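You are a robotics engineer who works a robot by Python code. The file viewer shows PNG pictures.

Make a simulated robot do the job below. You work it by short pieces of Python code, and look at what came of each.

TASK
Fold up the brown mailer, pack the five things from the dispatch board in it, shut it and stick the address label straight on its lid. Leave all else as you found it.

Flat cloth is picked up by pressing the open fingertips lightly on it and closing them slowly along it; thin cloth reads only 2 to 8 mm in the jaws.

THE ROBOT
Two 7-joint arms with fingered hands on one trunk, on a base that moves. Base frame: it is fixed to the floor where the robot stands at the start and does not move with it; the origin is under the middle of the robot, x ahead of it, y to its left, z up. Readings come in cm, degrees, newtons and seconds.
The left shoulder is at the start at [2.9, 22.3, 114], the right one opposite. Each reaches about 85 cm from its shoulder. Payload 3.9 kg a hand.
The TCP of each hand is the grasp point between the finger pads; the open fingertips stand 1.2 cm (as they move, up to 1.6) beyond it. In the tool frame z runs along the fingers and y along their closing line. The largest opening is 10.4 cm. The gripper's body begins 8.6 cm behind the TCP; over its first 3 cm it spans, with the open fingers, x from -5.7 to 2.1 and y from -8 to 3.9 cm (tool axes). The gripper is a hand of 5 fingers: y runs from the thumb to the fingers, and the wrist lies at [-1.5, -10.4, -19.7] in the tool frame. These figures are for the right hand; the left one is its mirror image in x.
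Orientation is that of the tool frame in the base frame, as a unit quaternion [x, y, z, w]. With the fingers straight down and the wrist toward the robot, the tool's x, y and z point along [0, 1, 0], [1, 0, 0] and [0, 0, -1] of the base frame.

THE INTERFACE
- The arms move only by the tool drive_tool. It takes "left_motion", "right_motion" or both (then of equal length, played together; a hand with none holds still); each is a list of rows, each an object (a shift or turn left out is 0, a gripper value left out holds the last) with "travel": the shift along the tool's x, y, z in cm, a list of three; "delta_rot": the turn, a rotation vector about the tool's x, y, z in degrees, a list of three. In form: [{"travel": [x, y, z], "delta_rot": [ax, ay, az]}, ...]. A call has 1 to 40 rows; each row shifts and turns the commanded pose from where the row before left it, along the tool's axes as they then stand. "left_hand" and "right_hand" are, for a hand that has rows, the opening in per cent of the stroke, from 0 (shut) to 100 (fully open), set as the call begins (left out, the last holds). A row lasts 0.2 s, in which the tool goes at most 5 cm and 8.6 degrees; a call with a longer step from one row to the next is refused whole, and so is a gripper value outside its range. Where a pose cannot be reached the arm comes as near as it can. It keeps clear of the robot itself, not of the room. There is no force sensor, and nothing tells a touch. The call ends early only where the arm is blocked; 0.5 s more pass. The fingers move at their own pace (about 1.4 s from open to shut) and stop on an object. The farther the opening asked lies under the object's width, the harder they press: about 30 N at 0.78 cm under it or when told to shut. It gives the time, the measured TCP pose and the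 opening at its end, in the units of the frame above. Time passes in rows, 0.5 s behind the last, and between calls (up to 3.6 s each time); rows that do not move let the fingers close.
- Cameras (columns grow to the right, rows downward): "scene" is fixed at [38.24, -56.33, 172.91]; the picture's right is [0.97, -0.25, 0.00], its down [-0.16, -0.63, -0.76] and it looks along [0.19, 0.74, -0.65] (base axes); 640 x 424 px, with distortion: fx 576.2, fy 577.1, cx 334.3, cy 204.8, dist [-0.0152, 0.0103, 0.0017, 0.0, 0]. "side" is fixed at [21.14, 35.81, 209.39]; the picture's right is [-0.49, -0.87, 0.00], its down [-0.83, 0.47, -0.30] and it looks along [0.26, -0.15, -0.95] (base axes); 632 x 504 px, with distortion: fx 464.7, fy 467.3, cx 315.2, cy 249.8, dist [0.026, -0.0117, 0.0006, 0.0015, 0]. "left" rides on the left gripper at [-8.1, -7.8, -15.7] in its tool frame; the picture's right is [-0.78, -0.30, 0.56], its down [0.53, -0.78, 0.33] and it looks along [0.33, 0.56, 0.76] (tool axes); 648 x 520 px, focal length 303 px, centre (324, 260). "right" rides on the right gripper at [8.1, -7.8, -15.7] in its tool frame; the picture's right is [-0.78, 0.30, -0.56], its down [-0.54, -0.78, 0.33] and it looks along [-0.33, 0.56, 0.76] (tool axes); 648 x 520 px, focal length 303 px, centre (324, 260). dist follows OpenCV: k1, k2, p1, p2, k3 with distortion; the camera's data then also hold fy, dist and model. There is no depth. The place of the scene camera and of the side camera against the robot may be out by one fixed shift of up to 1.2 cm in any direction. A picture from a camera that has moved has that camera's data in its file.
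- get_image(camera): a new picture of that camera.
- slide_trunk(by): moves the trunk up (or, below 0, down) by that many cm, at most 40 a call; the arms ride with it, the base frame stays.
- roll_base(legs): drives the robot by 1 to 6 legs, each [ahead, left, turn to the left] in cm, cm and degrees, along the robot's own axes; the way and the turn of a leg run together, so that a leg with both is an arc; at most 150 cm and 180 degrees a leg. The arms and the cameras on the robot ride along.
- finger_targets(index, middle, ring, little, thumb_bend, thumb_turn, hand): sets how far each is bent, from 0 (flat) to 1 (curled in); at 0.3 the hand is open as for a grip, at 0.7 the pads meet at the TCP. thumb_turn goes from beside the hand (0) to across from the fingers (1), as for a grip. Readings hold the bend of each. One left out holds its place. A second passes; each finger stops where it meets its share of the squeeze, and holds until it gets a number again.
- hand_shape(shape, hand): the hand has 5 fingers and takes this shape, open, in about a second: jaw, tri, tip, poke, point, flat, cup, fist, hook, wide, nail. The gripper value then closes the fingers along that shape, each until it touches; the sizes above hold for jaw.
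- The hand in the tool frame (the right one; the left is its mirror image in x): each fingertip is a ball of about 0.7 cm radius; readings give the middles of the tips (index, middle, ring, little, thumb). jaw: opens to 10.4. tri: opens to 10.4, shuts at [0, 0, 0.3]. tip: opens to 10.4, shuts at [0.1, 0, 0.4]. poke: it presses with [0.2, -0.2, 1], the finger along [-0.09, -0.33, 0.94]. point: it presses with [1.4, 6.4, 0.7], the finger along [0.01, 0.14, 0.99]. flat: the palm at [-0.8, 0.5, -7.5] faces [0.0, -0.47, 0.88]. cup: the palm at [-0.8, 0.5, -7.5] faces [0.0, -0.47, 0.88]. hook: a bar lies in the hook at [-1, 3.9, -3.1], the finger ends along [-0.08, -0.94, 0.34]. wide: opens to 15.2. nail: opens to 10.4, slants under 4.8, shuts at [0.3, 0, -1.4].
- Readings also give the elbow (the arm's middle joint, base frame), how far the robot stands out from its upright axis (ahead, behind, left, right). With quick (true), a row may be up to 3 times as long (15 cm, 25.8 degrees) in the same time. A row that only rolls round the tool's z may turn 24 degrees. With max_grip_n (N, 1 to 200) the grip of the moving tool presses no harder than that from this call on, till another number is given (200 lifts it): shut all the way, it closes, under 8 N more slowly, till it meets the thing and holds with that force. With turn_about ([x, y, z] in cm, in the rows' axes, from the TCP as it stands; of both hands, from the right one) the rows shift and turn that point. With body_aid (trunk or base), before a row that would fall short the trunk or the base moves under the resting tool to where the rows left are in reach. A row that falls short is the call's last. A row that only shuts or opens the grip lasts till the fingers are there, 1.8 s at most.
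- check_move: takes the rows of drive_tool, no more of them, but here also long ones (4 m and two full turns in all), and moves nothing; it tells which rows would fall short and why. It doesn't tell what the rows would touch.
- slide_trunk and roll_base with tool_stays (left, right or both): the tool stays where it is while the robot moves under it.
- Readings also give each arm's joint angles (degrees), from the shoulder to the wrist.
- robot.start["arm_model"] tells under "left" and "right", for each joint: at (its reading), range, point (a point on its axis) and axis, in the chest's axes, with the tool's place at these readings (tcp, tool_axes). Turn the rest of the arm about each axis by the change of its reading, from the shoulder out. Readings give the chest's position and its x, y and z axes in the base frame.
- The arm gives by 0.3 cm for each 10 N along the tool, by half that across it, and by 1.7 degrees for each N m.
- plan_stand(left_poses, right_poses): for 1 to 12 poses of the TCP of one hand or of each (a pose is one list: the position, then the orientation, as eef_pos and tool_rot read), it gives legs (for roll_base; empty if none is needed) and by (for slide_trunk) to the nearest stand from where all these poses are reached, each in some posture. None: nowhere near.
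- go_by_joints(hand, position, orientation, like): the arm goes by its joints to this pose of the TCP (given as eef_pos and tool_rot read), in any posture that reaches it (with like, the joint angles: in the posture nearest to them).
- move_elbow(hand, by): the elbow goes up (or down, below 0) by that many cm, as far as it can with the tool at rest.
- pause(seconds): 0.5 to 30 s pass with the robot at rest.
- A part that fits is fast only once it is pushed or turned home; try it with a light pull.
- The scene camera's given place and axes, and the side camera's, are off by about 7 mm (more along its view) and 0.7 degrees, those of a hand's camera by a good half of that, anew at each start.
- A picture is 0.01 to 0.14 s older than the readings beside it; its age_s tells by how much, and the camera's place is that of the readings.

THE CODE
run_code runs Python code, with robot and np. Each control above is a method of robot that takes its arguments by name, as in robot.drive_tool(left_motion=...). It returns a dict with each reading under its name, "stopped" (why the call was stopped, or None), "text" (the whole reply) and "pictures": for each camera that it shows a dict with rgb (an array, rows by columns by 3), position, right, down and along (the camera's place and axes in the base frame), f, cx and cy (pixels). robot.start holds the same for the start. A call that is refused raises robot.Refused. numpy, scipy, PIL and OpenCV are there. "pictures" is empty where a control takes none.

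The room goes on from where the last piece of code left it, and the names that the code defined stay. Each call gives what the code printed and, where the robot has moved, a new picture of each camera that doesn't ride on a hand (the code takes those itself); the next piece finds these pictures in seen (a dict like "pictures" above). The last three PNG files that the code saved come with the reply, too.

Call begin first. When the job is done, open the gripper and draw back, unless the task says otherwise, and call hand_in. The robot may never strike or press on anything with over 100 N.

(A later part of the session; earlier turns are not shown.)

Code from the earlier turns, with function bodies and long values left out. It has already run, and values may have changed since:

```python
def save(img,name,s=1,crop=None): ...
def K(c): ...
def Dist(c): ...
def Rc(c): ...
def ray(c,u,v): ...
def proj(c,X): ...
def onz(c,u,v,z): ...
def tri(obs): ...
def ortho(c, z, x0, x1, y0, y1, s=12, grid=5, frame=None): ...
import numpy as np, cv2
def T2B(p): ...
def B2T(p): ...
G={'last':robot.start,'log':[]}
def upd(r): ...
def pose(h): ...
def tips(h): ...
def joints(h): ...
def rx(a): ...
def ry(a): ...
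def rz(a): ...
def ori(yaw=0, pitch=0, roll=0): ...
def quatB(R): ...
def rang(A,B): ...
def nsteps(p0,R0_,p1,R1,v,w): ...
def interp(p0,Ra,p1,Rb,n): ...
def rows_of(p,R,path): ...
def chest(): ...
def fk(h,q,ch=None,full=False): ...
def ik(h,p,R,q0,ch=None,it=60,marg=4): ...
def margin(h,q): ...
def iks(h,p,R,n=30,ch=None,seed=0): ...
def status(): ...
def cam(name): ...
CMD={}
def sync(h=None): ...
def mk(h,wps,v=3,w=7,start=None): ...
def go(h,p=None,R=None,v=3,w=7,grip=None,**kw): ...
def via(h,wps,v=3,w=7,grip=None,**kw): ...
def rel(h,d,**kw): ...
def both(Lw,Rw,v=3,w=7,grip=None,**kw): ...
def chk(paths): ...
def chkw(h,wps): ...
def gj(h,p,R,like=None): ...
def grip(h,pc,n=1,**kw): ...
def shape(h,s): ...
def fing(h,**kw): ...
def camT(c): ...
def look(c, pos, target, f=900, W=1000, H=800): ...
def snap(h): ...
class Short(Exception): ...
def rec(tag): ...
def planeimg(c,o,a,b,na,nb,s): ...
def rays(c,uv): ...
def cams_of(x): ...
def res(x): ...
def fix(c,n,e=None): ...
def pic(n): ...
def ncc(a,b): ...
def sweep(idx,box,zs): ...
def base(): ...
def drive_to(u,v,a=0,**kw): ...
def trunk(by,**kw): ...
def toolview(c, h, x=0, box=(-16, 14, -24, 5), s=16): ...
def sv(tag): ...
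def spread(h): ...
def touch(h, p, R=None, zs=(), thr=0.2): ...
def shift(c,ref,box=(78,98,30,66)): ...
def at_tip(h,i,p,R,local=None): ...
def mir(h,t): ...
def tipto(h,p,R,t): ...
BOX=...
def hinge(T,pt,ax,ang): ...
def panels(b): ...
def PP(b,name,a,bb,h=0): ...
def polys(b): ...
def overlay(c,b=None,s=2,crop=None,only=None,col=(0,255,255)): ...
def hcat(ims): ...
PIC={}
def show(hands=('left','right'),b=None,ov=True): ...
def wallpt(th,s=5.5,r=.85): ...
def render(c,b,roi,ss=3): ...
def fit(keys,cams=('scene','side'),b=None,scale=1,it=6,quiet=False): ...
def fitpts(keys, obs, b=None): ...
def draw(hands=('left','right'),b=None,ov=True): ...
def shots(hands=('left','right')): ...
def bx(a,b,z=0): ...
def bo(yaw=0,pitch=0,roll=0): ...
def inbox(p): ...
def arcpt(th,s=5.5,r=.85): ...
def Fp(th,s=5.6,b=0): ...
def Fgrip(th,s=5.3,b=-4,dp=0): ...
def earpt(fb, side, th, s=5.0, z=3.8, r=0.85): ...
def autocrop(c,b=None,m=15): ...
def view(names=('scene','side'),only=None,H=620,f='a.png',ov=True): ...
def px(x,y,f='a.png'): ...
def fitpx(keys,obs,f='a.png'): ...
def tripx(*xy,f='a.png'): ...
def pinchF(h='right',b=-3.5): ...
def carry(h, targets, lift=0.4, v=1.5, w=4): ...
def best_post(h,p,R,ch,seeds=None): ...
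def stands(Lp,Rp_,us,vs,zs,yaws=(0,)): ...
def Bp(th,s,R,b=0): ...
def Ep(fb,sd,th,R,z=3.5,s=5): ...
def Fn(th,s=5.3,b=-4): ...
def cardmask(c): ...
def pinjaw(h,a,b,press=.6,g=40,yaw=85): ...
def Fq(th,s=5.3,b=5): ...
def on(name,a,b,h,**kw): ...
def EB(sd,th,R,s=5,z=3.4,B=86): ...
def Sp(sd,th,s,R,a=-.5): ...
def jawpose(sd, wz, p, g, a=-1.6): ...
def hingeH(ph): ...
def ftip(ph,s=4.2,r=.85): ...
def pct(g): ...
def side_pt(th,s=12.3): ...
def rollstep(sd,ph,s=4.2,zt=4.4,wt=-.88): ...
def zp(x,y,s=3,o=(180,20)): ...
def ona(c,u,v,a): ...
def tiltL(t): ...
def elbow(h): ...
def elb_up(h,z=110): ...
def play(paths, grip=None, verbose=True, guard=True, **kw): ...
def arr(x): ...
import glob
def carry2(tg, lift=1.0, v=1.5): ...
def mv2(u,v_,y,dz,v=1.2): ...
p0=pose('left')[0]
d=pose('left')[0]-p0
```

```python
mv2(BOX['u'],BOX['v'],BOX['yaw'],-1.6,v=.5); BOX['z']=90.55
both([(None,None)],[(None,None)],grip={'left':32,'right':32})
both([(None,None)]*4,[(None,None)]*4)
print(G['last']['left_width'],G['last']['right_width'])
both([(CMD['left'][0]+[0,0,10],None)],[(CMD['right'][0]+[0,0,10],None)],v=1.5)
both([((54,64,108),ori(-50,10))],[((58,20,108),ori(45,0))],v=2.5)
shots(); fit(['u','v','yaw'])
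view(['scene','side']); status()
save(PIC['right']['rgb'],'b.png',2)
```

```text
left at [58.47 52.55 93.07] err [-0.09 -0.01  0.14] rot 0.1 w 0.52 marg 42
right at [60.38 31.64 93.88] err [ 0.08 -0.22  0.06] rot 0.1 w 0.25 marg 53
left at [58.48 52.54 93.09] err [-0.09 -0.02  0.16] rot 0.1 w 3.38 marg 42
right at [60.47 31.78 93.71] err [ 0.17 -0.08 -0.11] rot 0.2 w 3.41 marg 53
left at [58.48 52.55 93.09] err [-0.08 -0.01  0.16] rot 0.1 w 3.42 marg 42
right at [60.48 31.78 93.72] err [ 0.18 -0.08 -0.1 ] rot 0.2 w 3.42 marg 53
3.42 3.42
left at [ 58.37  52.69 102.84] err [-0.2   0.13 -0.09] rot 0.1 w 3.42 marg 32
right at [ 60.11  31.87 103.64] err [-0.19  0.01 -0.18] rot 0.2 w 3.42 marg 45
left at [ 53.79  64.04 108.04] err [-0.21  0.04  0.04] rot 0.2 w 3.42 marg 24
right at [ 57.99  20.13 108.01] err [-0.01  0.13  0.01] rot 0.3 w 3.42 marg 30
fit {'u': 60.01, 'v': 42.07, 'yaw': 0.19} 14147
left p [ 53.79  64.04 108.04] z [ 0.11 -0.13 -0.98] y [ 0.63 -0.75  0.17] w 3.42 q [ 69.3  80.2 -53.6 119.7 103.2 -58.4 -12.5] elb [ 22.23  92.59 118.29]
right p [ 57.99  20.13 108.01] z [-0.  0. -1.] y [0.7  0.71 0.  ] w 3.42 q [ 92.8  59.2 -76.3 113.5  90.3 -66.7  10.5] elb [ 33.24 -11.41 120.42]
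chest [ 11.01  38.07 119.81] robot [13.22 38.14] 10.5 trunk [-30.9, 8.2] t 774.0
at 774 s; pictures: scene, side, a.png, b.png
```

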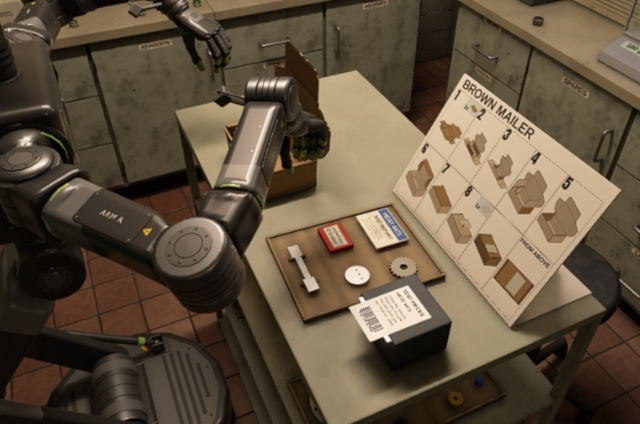

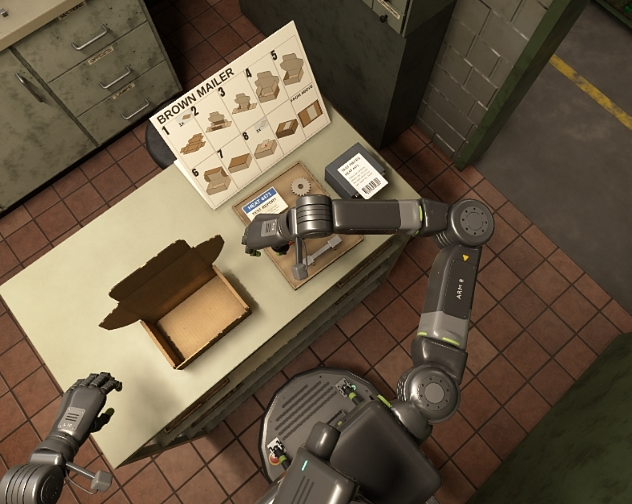

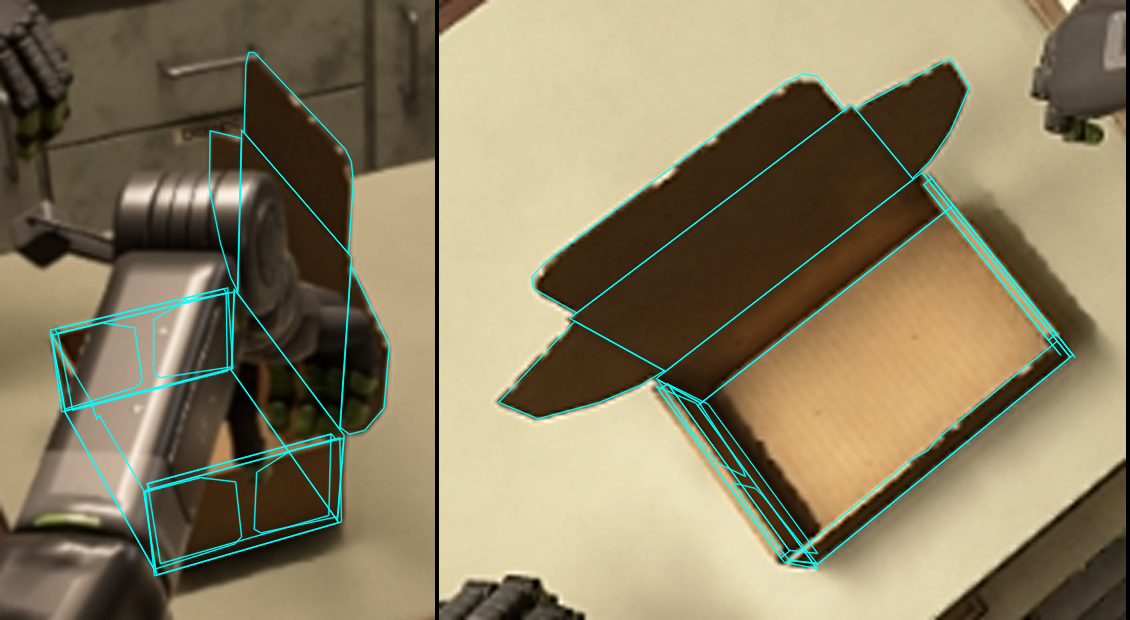

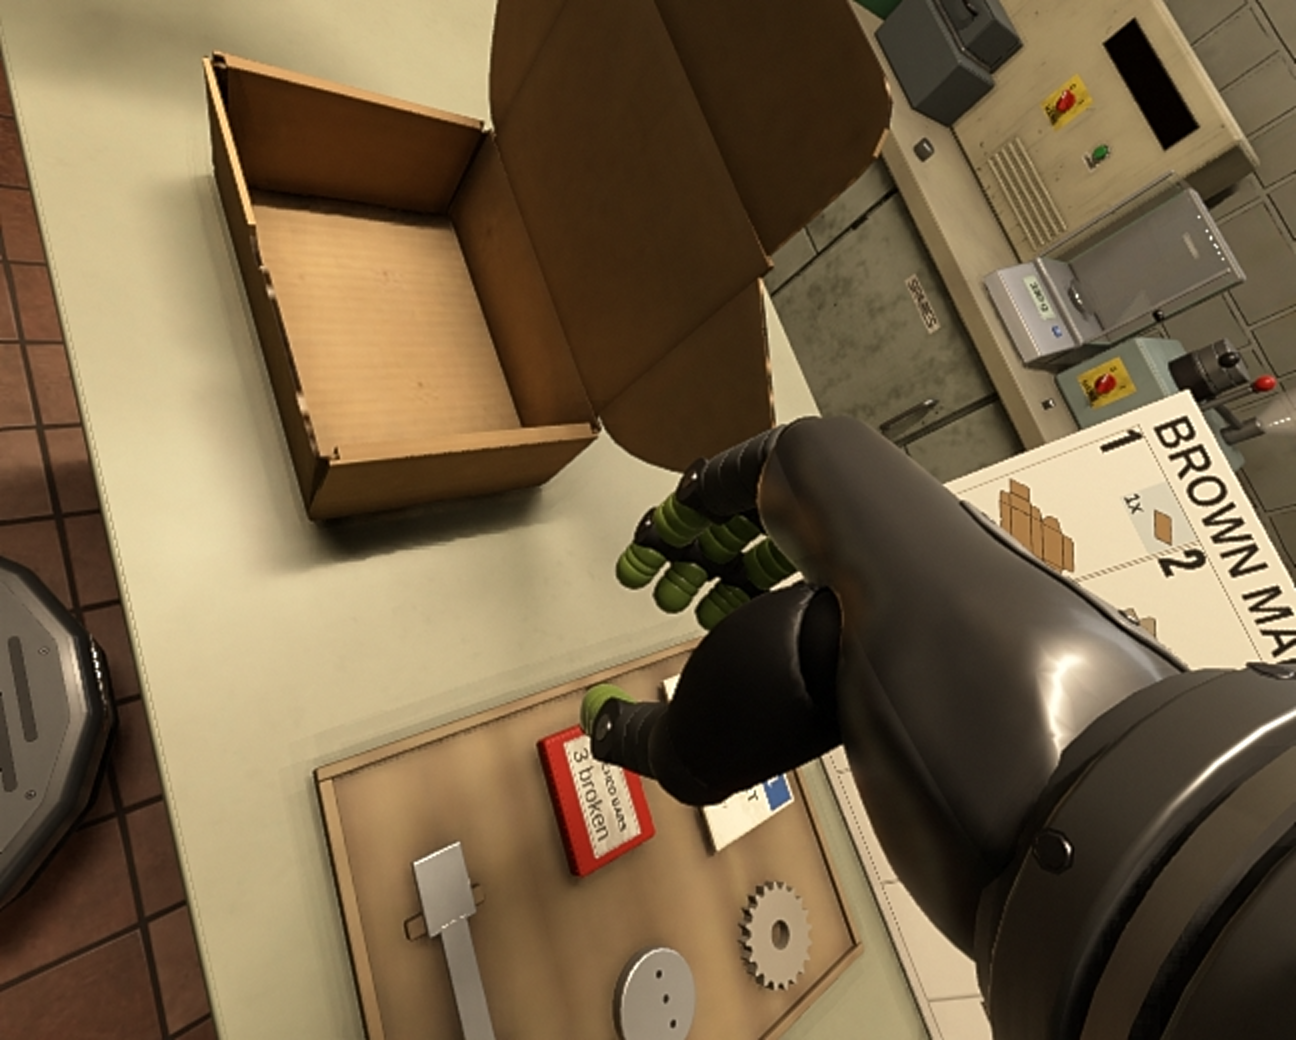

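```python
def ovl(c,names=None,col=(0,255,255)):
    im=c['rgb'].copy()
    for k,X in polys(BOX).items():
        if names and k not in names: continue
        uv=proj(c,X); cv2.polylines(im,[np.round(uv*16).astype(np.int32)],True,col,1,cv2.LINE_AA,4)
    return im
c1=PIC['right']; V=[c1]
print(polys(BOX).keys())
L=look(c1,None,bx(0,8,3),1700,900,700)
save(np.hstack([L['rgb'],ovl(L)]),'a.png')
go('right',(58,5,106),ori(20,0),v=2.5); V.append(pic('right'))
go('right',(66,0,106),ori(20,0),v=2.5); V.append(pic('right'))
save(np.hstack([V[1]['rgb'],V[2]['rgb']]),'b.png',1.5)
print(elbow('right'))
```

```text
dict_keys(['base', 'F', 'B', 'lid', 'tuck', 'eFL', 'eBL', 'dL', 'sL', 'pL', 'iL', 'eFR', 'eBR', 'dR', 'sR', 'pR', 'iR'])
right at [ 57.92   4.92 106.01] err [-0.08 -0.08  0.01] rot 0.3 w 3.42 marg 30
right at [ 65.99   0.07 105.84] err [-0.01  0.07 -0.16] rot 0.2 w 3.42 marg 51
[ 28.53 -13.99 119.64]
at 778 s; pictures: scene, side, a.png, b.png
```

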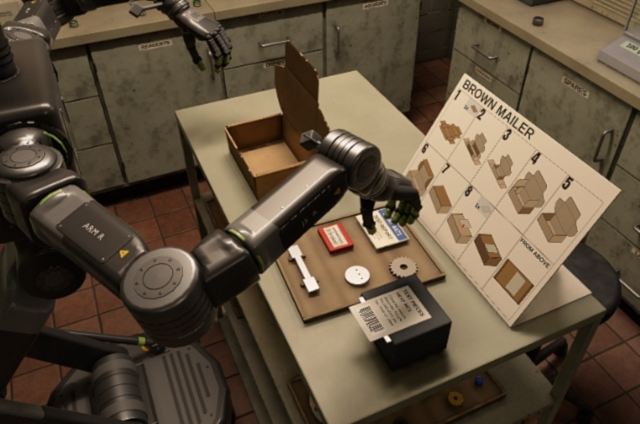

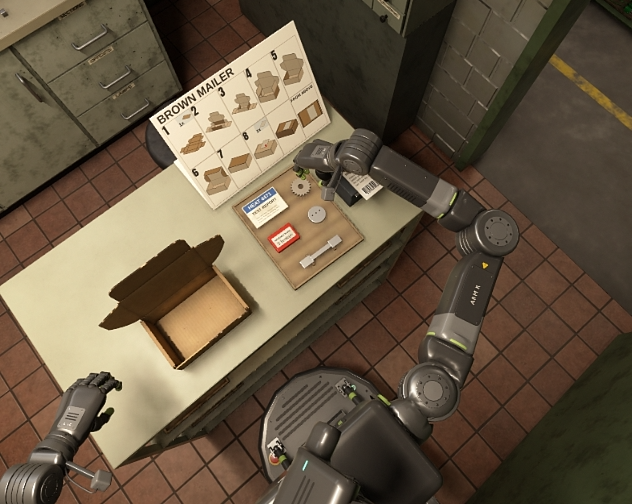

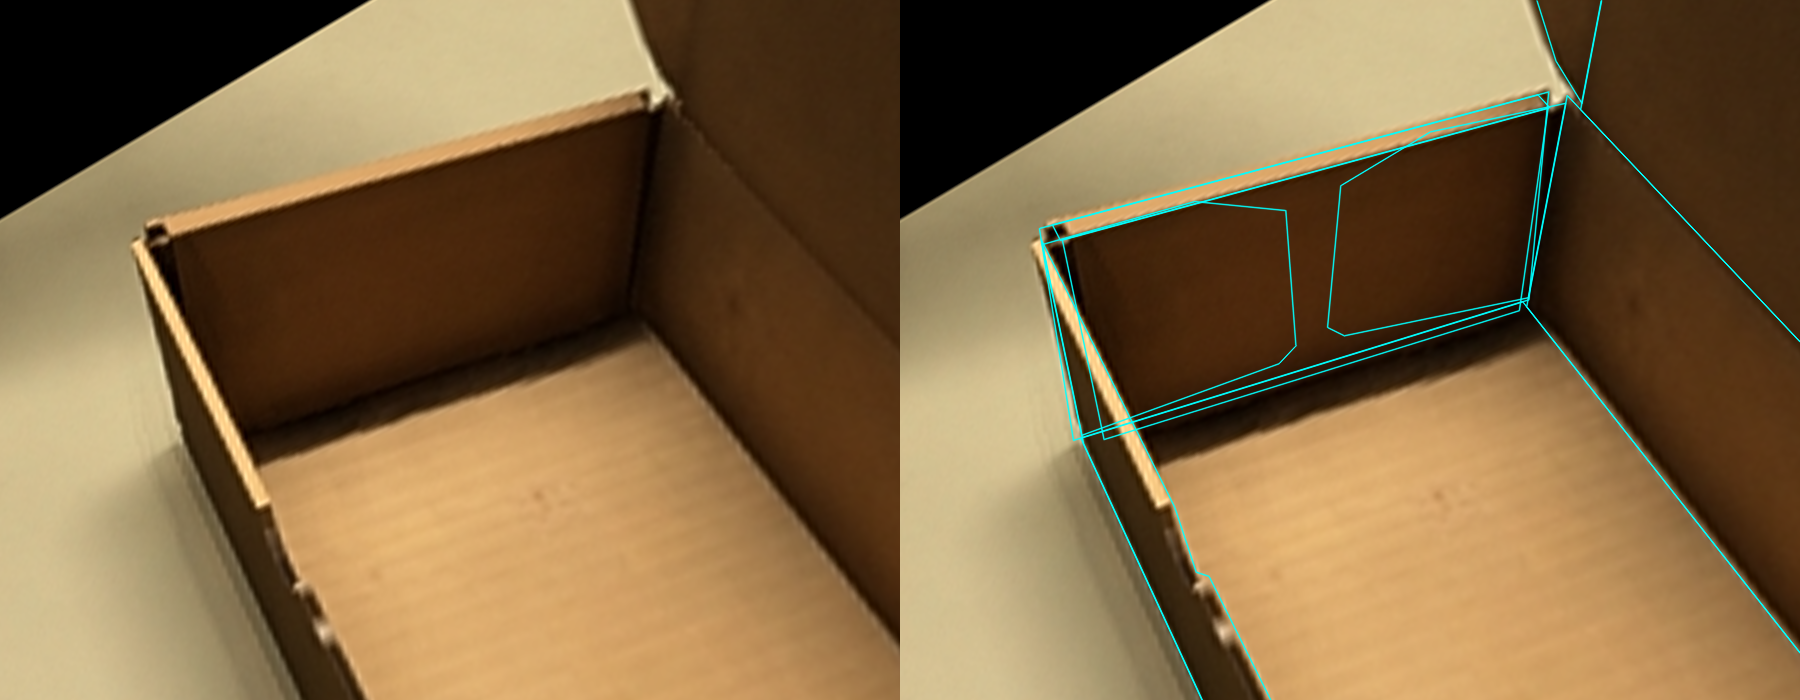

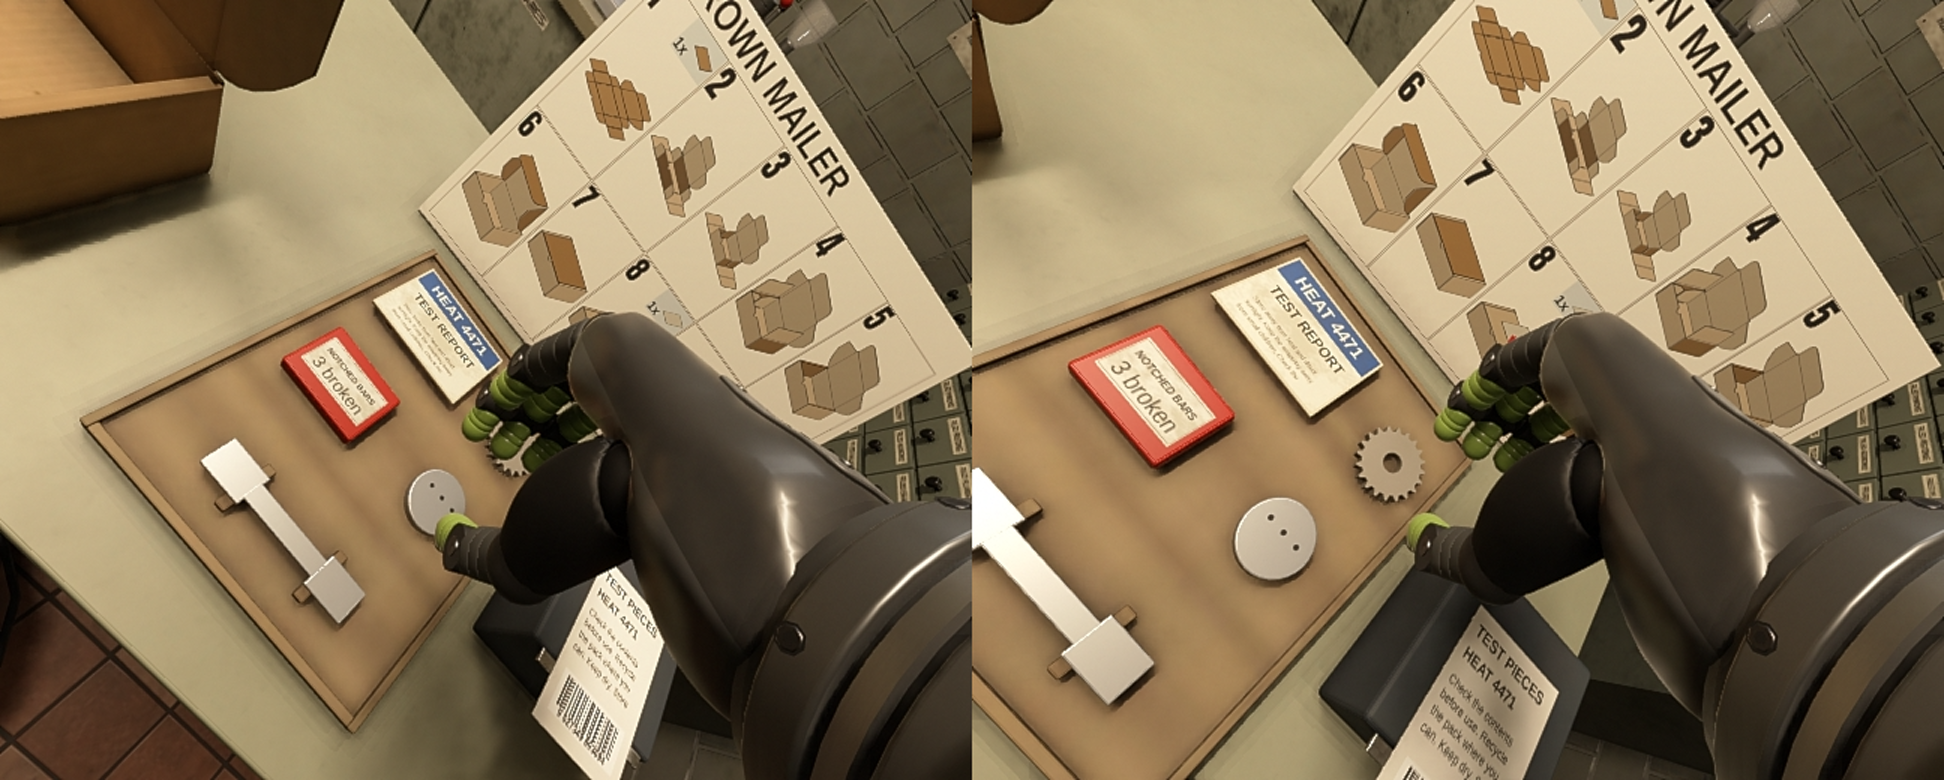

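```python
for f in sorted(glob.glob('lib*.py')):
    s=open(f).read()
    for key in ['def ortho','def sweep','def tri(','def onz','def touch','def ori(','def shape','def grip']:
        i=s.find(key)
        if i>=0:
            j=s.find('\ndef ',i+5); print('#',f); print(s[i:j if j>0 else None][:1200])
shots(); V+= [PIC['scene'],PIC['side']]
save(np.hstack([ortho(V[1],92,48,82,-7,22,28,True),ortho(V[2],92,48,82,-7,22,28,True)]),'a.png')
```

```text
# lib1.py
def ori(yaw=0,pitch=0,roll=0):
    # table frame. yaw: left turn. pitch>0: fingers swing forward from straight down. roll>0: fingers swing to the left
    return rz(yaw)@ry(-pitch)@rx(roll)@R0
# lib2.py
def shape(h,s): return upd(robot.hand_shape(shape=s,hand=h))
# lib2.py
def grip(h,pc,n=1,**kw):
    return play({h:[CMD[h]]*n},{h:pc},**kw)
at 778 s; pictures: a.png
```

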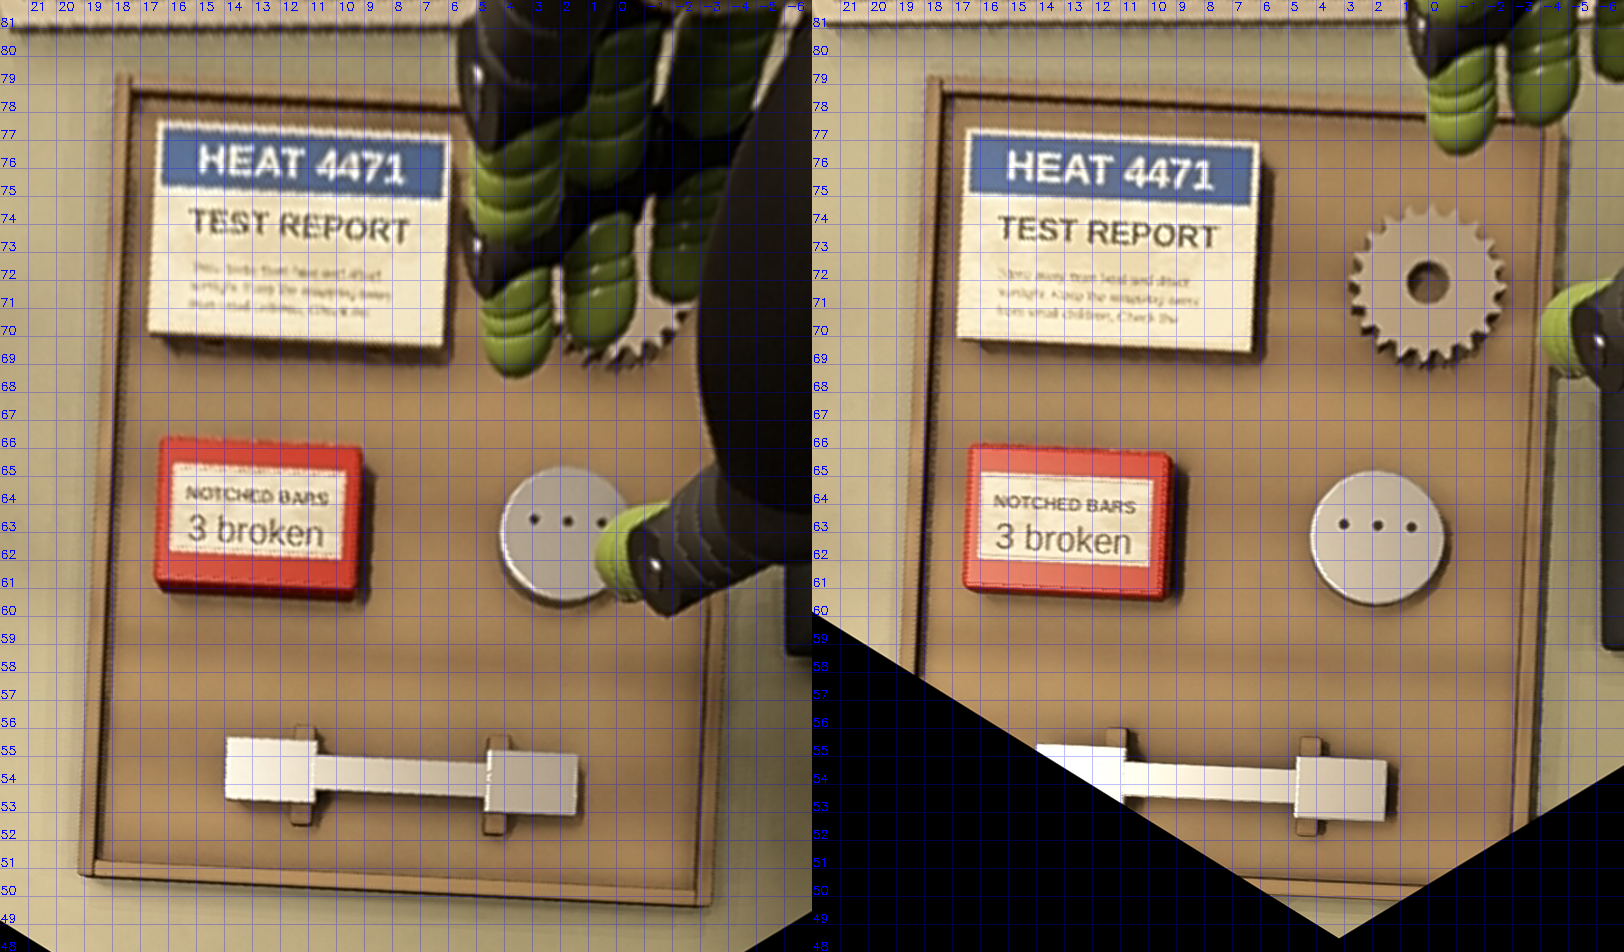

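```python
import inspect
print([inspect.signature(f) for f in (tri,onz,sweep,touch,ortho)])
ims=[look(V[0],None,(70,8,92),1900,900,650)['rgb'],look(V[1],None,(68,9,92),1900,900,650)['rgb']]
ims2=[look(PIC['scene'],None,(64,7,92),2900,900,650)['rgb'],look(V[0],None,(56,7,92),1700,900,650)['rgb']]
save(np.vstack([np.hstack(ims),np.hstack(ims2)]),'a.png')
def ncc_h(cs,u0,u1,v0,v1,zs):
    out=[]
    for z in zs:
        g=[cv2.cvtColor(ortho(c,z,u0,u1,v0,v1,16,False),cv2.COLOR_RGB2GRAY).astype(float) for c in cs]
        g=[cv2.GaussianBlur(x,(0,0),1.2)-cv2.GaussianBlur(x,(0,0),6) for x in g]; g=[(x-x.mean())/x.std() for x in g]
        out.append(np.mean([np.mean(g[i]*g[j]) for i in range(len(g)) for j in range(i)]))
    return zs[int(np.argmax(out))].round(2),round(max(out),2)
zs=np.arange(90.5,93.5,.05)
for nm,bb,cs in [('book',(70,77,7,16),[1,2]),('red',(61.5,65.5,10,16),[1,2]),('red',(61.5,65.5,10,14),[0,1,2]),('disc',(61.5,64.5,1,3.6),[0,2]),('disc',(61.5,64.5,1,3.6),[1,2]),('gear',(70,74,-1.5,2),[0,2]),('bar',(52.9,55.3,1,7),[1,2]),('bar',(52.9,55.8,6,15),[0,1])]:
    print(nm,cs,ncc_h([V[i] for i in cs],*bb,zs))
```

```text
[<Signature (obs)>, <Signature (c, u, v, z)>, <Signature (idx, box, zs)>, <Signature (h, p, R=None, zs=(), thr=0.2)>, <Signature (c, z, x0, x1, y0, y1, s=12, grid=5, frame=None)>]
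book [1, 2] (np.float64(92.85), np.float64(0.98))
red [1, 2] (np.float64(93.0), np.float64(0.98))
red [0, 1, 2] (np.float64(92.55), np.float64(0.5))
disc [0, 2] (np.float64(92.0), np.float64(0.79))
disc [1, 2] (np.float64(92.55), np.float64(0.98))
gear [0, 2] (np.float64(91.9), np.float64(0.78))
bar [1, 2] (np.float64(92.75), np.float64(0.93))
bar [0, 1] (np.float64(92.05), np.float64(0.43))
at 778 s; pictures: a.png
```

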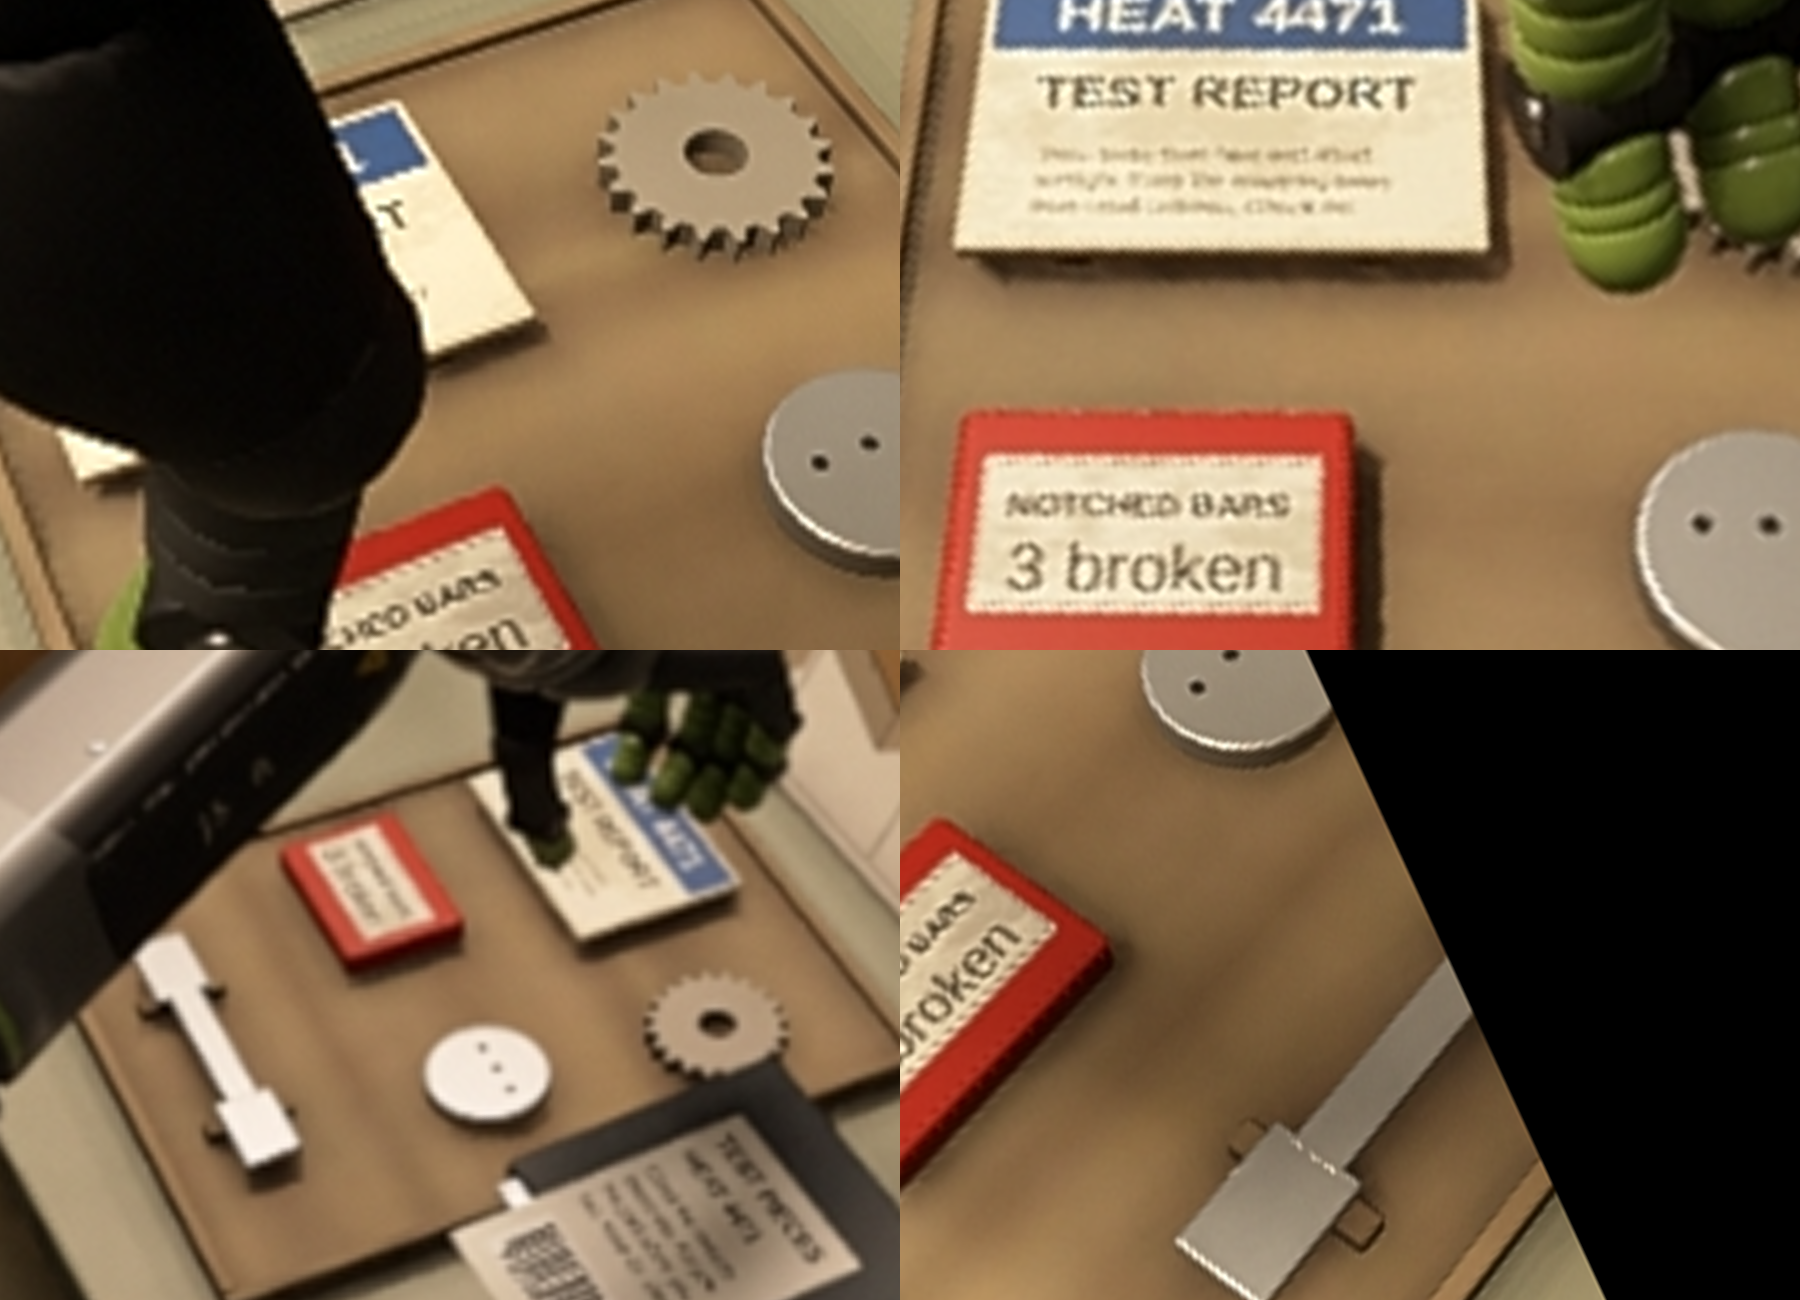

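```python
go('right',(60,7,102),ori(0,0),v=2.5)
shape('right','tri'); grip('right',55,5,max_grip_n=15); print(G['last']['right_fingertips'],G['last']['right_width'])
grip('right',80,4); print(G['last']['right_fingertips'],G['last']['right_width'])
grip('right',15,6); print(G['last']['right_fingertips'],G['last']['right_width'])
go('right',(58.0,7.2,94.0),ori(0,0),v=1.5)
for z in (93.3,93.0,92.8,92.6,92.4,92.2,92.0):
    go('right',(58.0,7.2,z),None,v=.4,verbose=False); p=pose('right')[0]; print(z,p-[58,7.2,z],tips('right')[[0,1,4],2])
    if z==93.3: e0=p[2]-z
    if p[2]-z>e0+.2: break
shots(); save(PIC['right']['rgb'],'b.png',2)
```

```text
right at [ 59.93   7.05 101.89] err [-0.07  0.05 -0.11] rot 0.3 w 3.42 marg 26
right at [ 59.96   7.04 101.92] err [-0.04  0.04 -0.08] rot 0.3 w 5.64 marg 27
[[0.94, 3.46, 0.46], [-0.94, 3.58, 0.41], [-2.51, -0.66, -5.45], [-3.57, -0.81, -6.23], [-0.02, -3.61, 0.36]] 5.64
right at [ 59.96   7.04 101.92] err [-0.04  0.04 -0.08] rot 0.3 w 8.28 marg 27
[[0.9, 4.82, 0.35], [-0.94, 4.86, 0.4], [-2.51, -0.66, -5.45], [-3.57, -0.81, -6.23], [-0.03, -4.94, 0.3]] 8.28
right at [ 59.96   7.04 101.92] err [-0.04  0.04 -0.08] rot 0.3 w 1.52 marg 27
[[0.93, 1.58, 0.42], [-0.89, 1.53, 0.39], [-2.51, -0.66, -5.45], [-3.57, -0.81, -6.23], [-0.09, -1.43, 0.34]] 1.52
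right at [58.23  7.11 93.92] err [ 0.23 -0.09 -0.08] rot 0.3 w 1.52 marg 23
93.3 [ 0.11 -0.05 -0.14] [92.74 92.78 92.8 ]
93.0 [ 0.16  0.01 -0.01] [92.58 92.61 92.63]
92.8 [ 0.14 -0.06 -0.09] [92.3  92.33 92.35]
92.6 [ 0.07 -0.04 -0.07] [92.11 92.14 92.18]
92.4 [ 0.07 -0.02  0.11] [92.1  92.13 92.15]
at 790 s; pictures: scene, side, b.png
```

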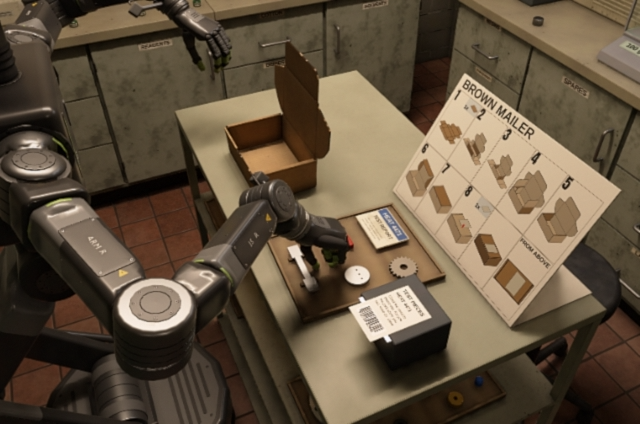

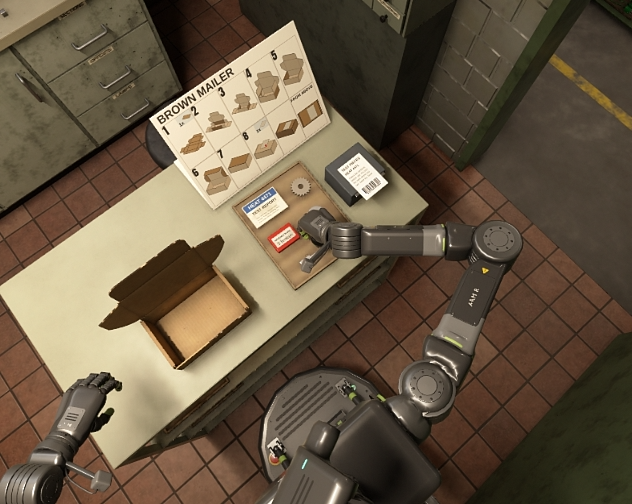

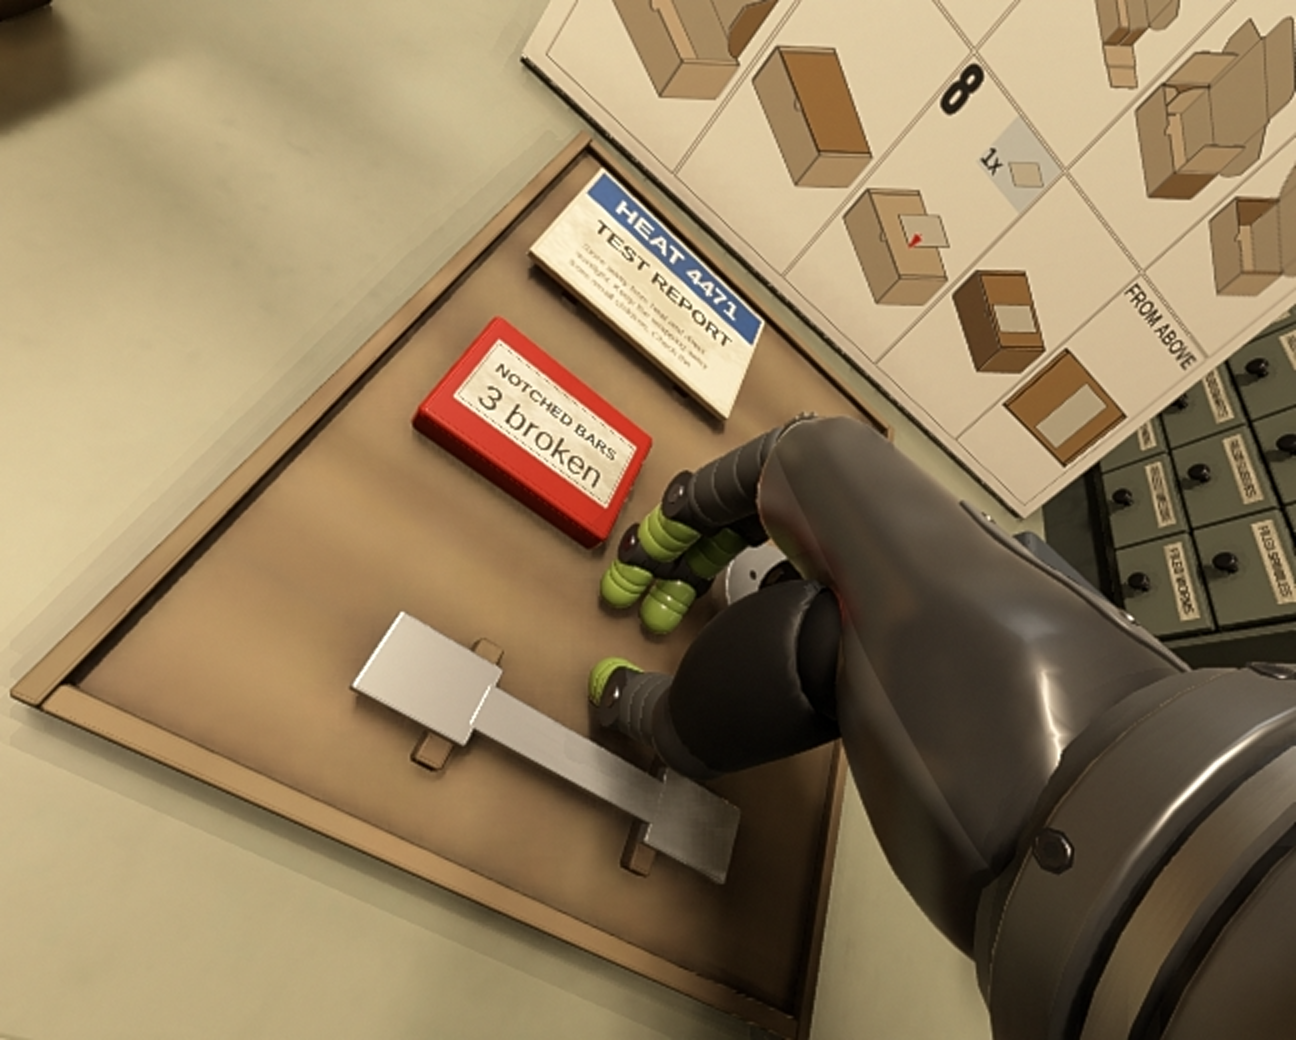

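```python
cL=PIC['right']
def o2px(c,u,v,z=92): return proj(c,np.array([[u,v,z]]))[0]
for (x,y),(u,v) in [((601,170),(77.45,16.5)),((765,320),(76.9,6.05)),((727,418),(69.4,6.3)),((529,252),(69.95,16.85)),((592,141),(78.85,17.3)),((402,612),(55.65,13.9)),((353,686),(53.4,14.0))]:
    c2=V[2] if u>60 else V[1]
    print(tri([(cL,(x+.5)/2-.5,(y+.5)/2-.5),(c2,*o2px(c2,u,v))]))
go('right',(58,7.2,98),None,v=1.5)
go('right',(72.9,11.35,98),ori(-2.7,0),v=2.5,grip=87)
go('right',(72.9,11.35,94.5),None,v=1)
shots(); save(PIC['right']['rgb'],'b.png',2); print(tips('right'),elbow('right'))
```

```text
(array([77.11, 16.24, 92.37]), [0.12, 0.12])
(array([76.44,  6.  , 92.63]), [0.03, 0.03])
(array([69.18,  6.27, 92.48]), [0.01, 0.01])
(array([69.69, 16.57, 92.41]), [0.12, 0.12])
(array([78.77, 17.23, 92.08]), [0.04, 0.04])
(array([55.33, 13.76, 92.94]), [0.08, 0.08])
(array([53.18, 13.85, 93.13]), [0.02, 0.02])
right at [58.05  7.38 97.85] err [ 0.05  0.18 -0.15] rot 0.3 w 1.53 marg 22
right at [73.13 11.18 97.87] err [ 0.23 -0.17 -0.13] rot 0.3 w 9.19 marg 49
right at [73.07 11.17 94.37] err [ 0.17 -0.18 -0.13] rot 0.3 w 9.19 marg 53
[[ 78.37  11.85  94.01]
 [ 78.2   10.05  94.02]
 [ 72.3    8.71  99.83]
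 [ 72.11   7.66 100.61]
 [ 67.66  11.42  94.09]] [ 37.8   -7.51 115.28]
at 795 s; pictures: scene, side, b.png
```

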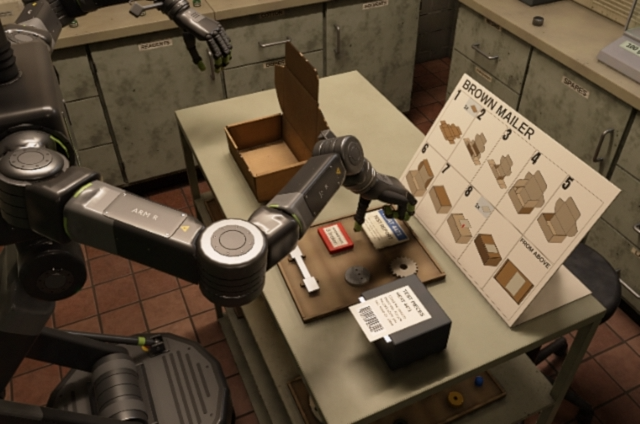

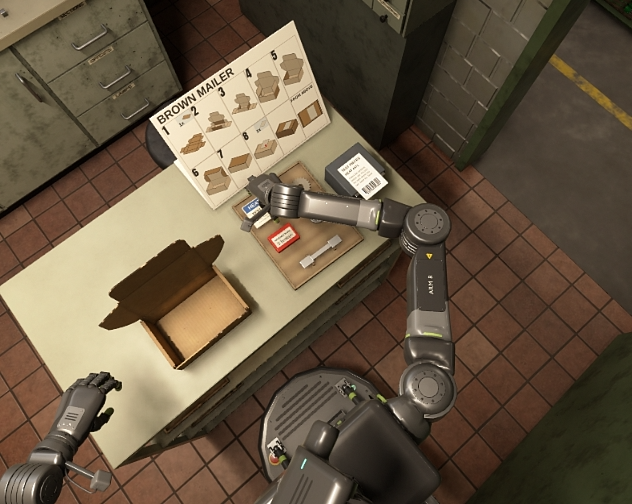

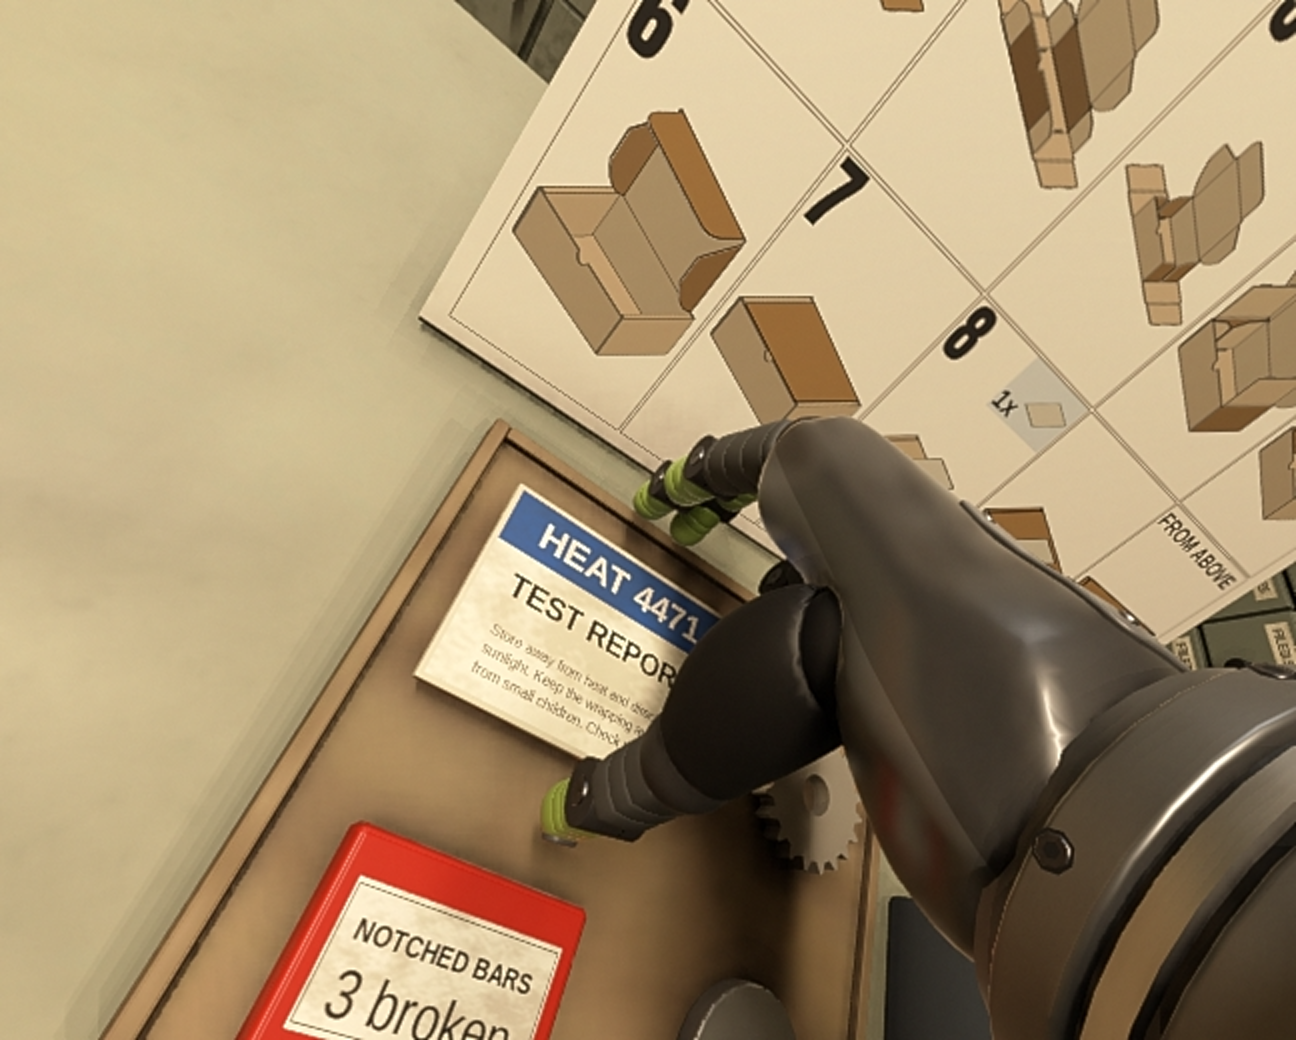

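```python
cM=PIC['right']
def h2(x,y): return ((x+.5)/2-.5,(y+.5)/2-.5)
for p1,p2 in [((601,170),(522,484)),((529,252),(415,675)),((592,141),(512,427)),((498,318),(360,823)),((652,436),(585,909))]:
    print(tri([(cL,*h2(*p1)),(cM,*h2(*p2))]))
```

```text
(array([77.24, 16.1 , 92.23]), [0.05, 0.05])
(array([69.9 , 16.46, 92.16]), [0.03, 0.03])
(array([79.57, 17.22, 91.59]), [0.03, 0.03])
(array([66.06, 16.01, 92.23]), [0.02, 0.02])
(array([65.78,  9.09, 92.41]), [0.01, 0.01])
at 795 s; pictures: none, as the robot has not moved
```

```python
go('right',(72.95,11.4,93.6),None,v=.5,grip=81); grip('right',81,2)
go('right',(72.95,11.4,92.72),None,v=.3); print(tips('right')[[0,1,4]])
go('right',(73.1,11.4,92.72),None,v=.3,grip=55,max_grip_n=10); grip('right',55,5)
print(tips('right')[[0,1,4]])
go('right',(73.1,11.4,95.5),None,v=.6)
shots(); save(PIC['right']['rgb'],'b.png',2)
```

```text
right at [73.06 11.31 93.63] err [ 0.11 -0.09  0.03] rot 0.3 w 8.63 marg 53
right at [73.09 11.27 93.62] err [ 0.14 -0.13  0.02] rot 0.3 w 8.52 marg 53
right at [72.91 11.19 92.65] err [-0.04 -0.21 -0.07] rot 0.3 w 8.53 marg 54
[[77.92 11.74 92.27]
 [77.77 10.05 92.28]
 [67.93 11.47 92.36]]
right at [73.17 11.53 92.66] err [ 0.07  0.13 -0.06] rot 0.3 w 7.43 marg 54
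right at [73.16 11.55 92.67] err [ 0.06  0.15 -0.05] rot 0.3 w 6.93 marg 54
[[77.35 12.29 92.32]
 [77.26 10.58 92.45]
 [68.86 11.71 92.37]]
right at [73.09 11.4  95.58] err [-0.01 -0.    0.08] rot 0.3 w 6.94 marg 51
at 801 s; pictures: scene, side, b.png
```

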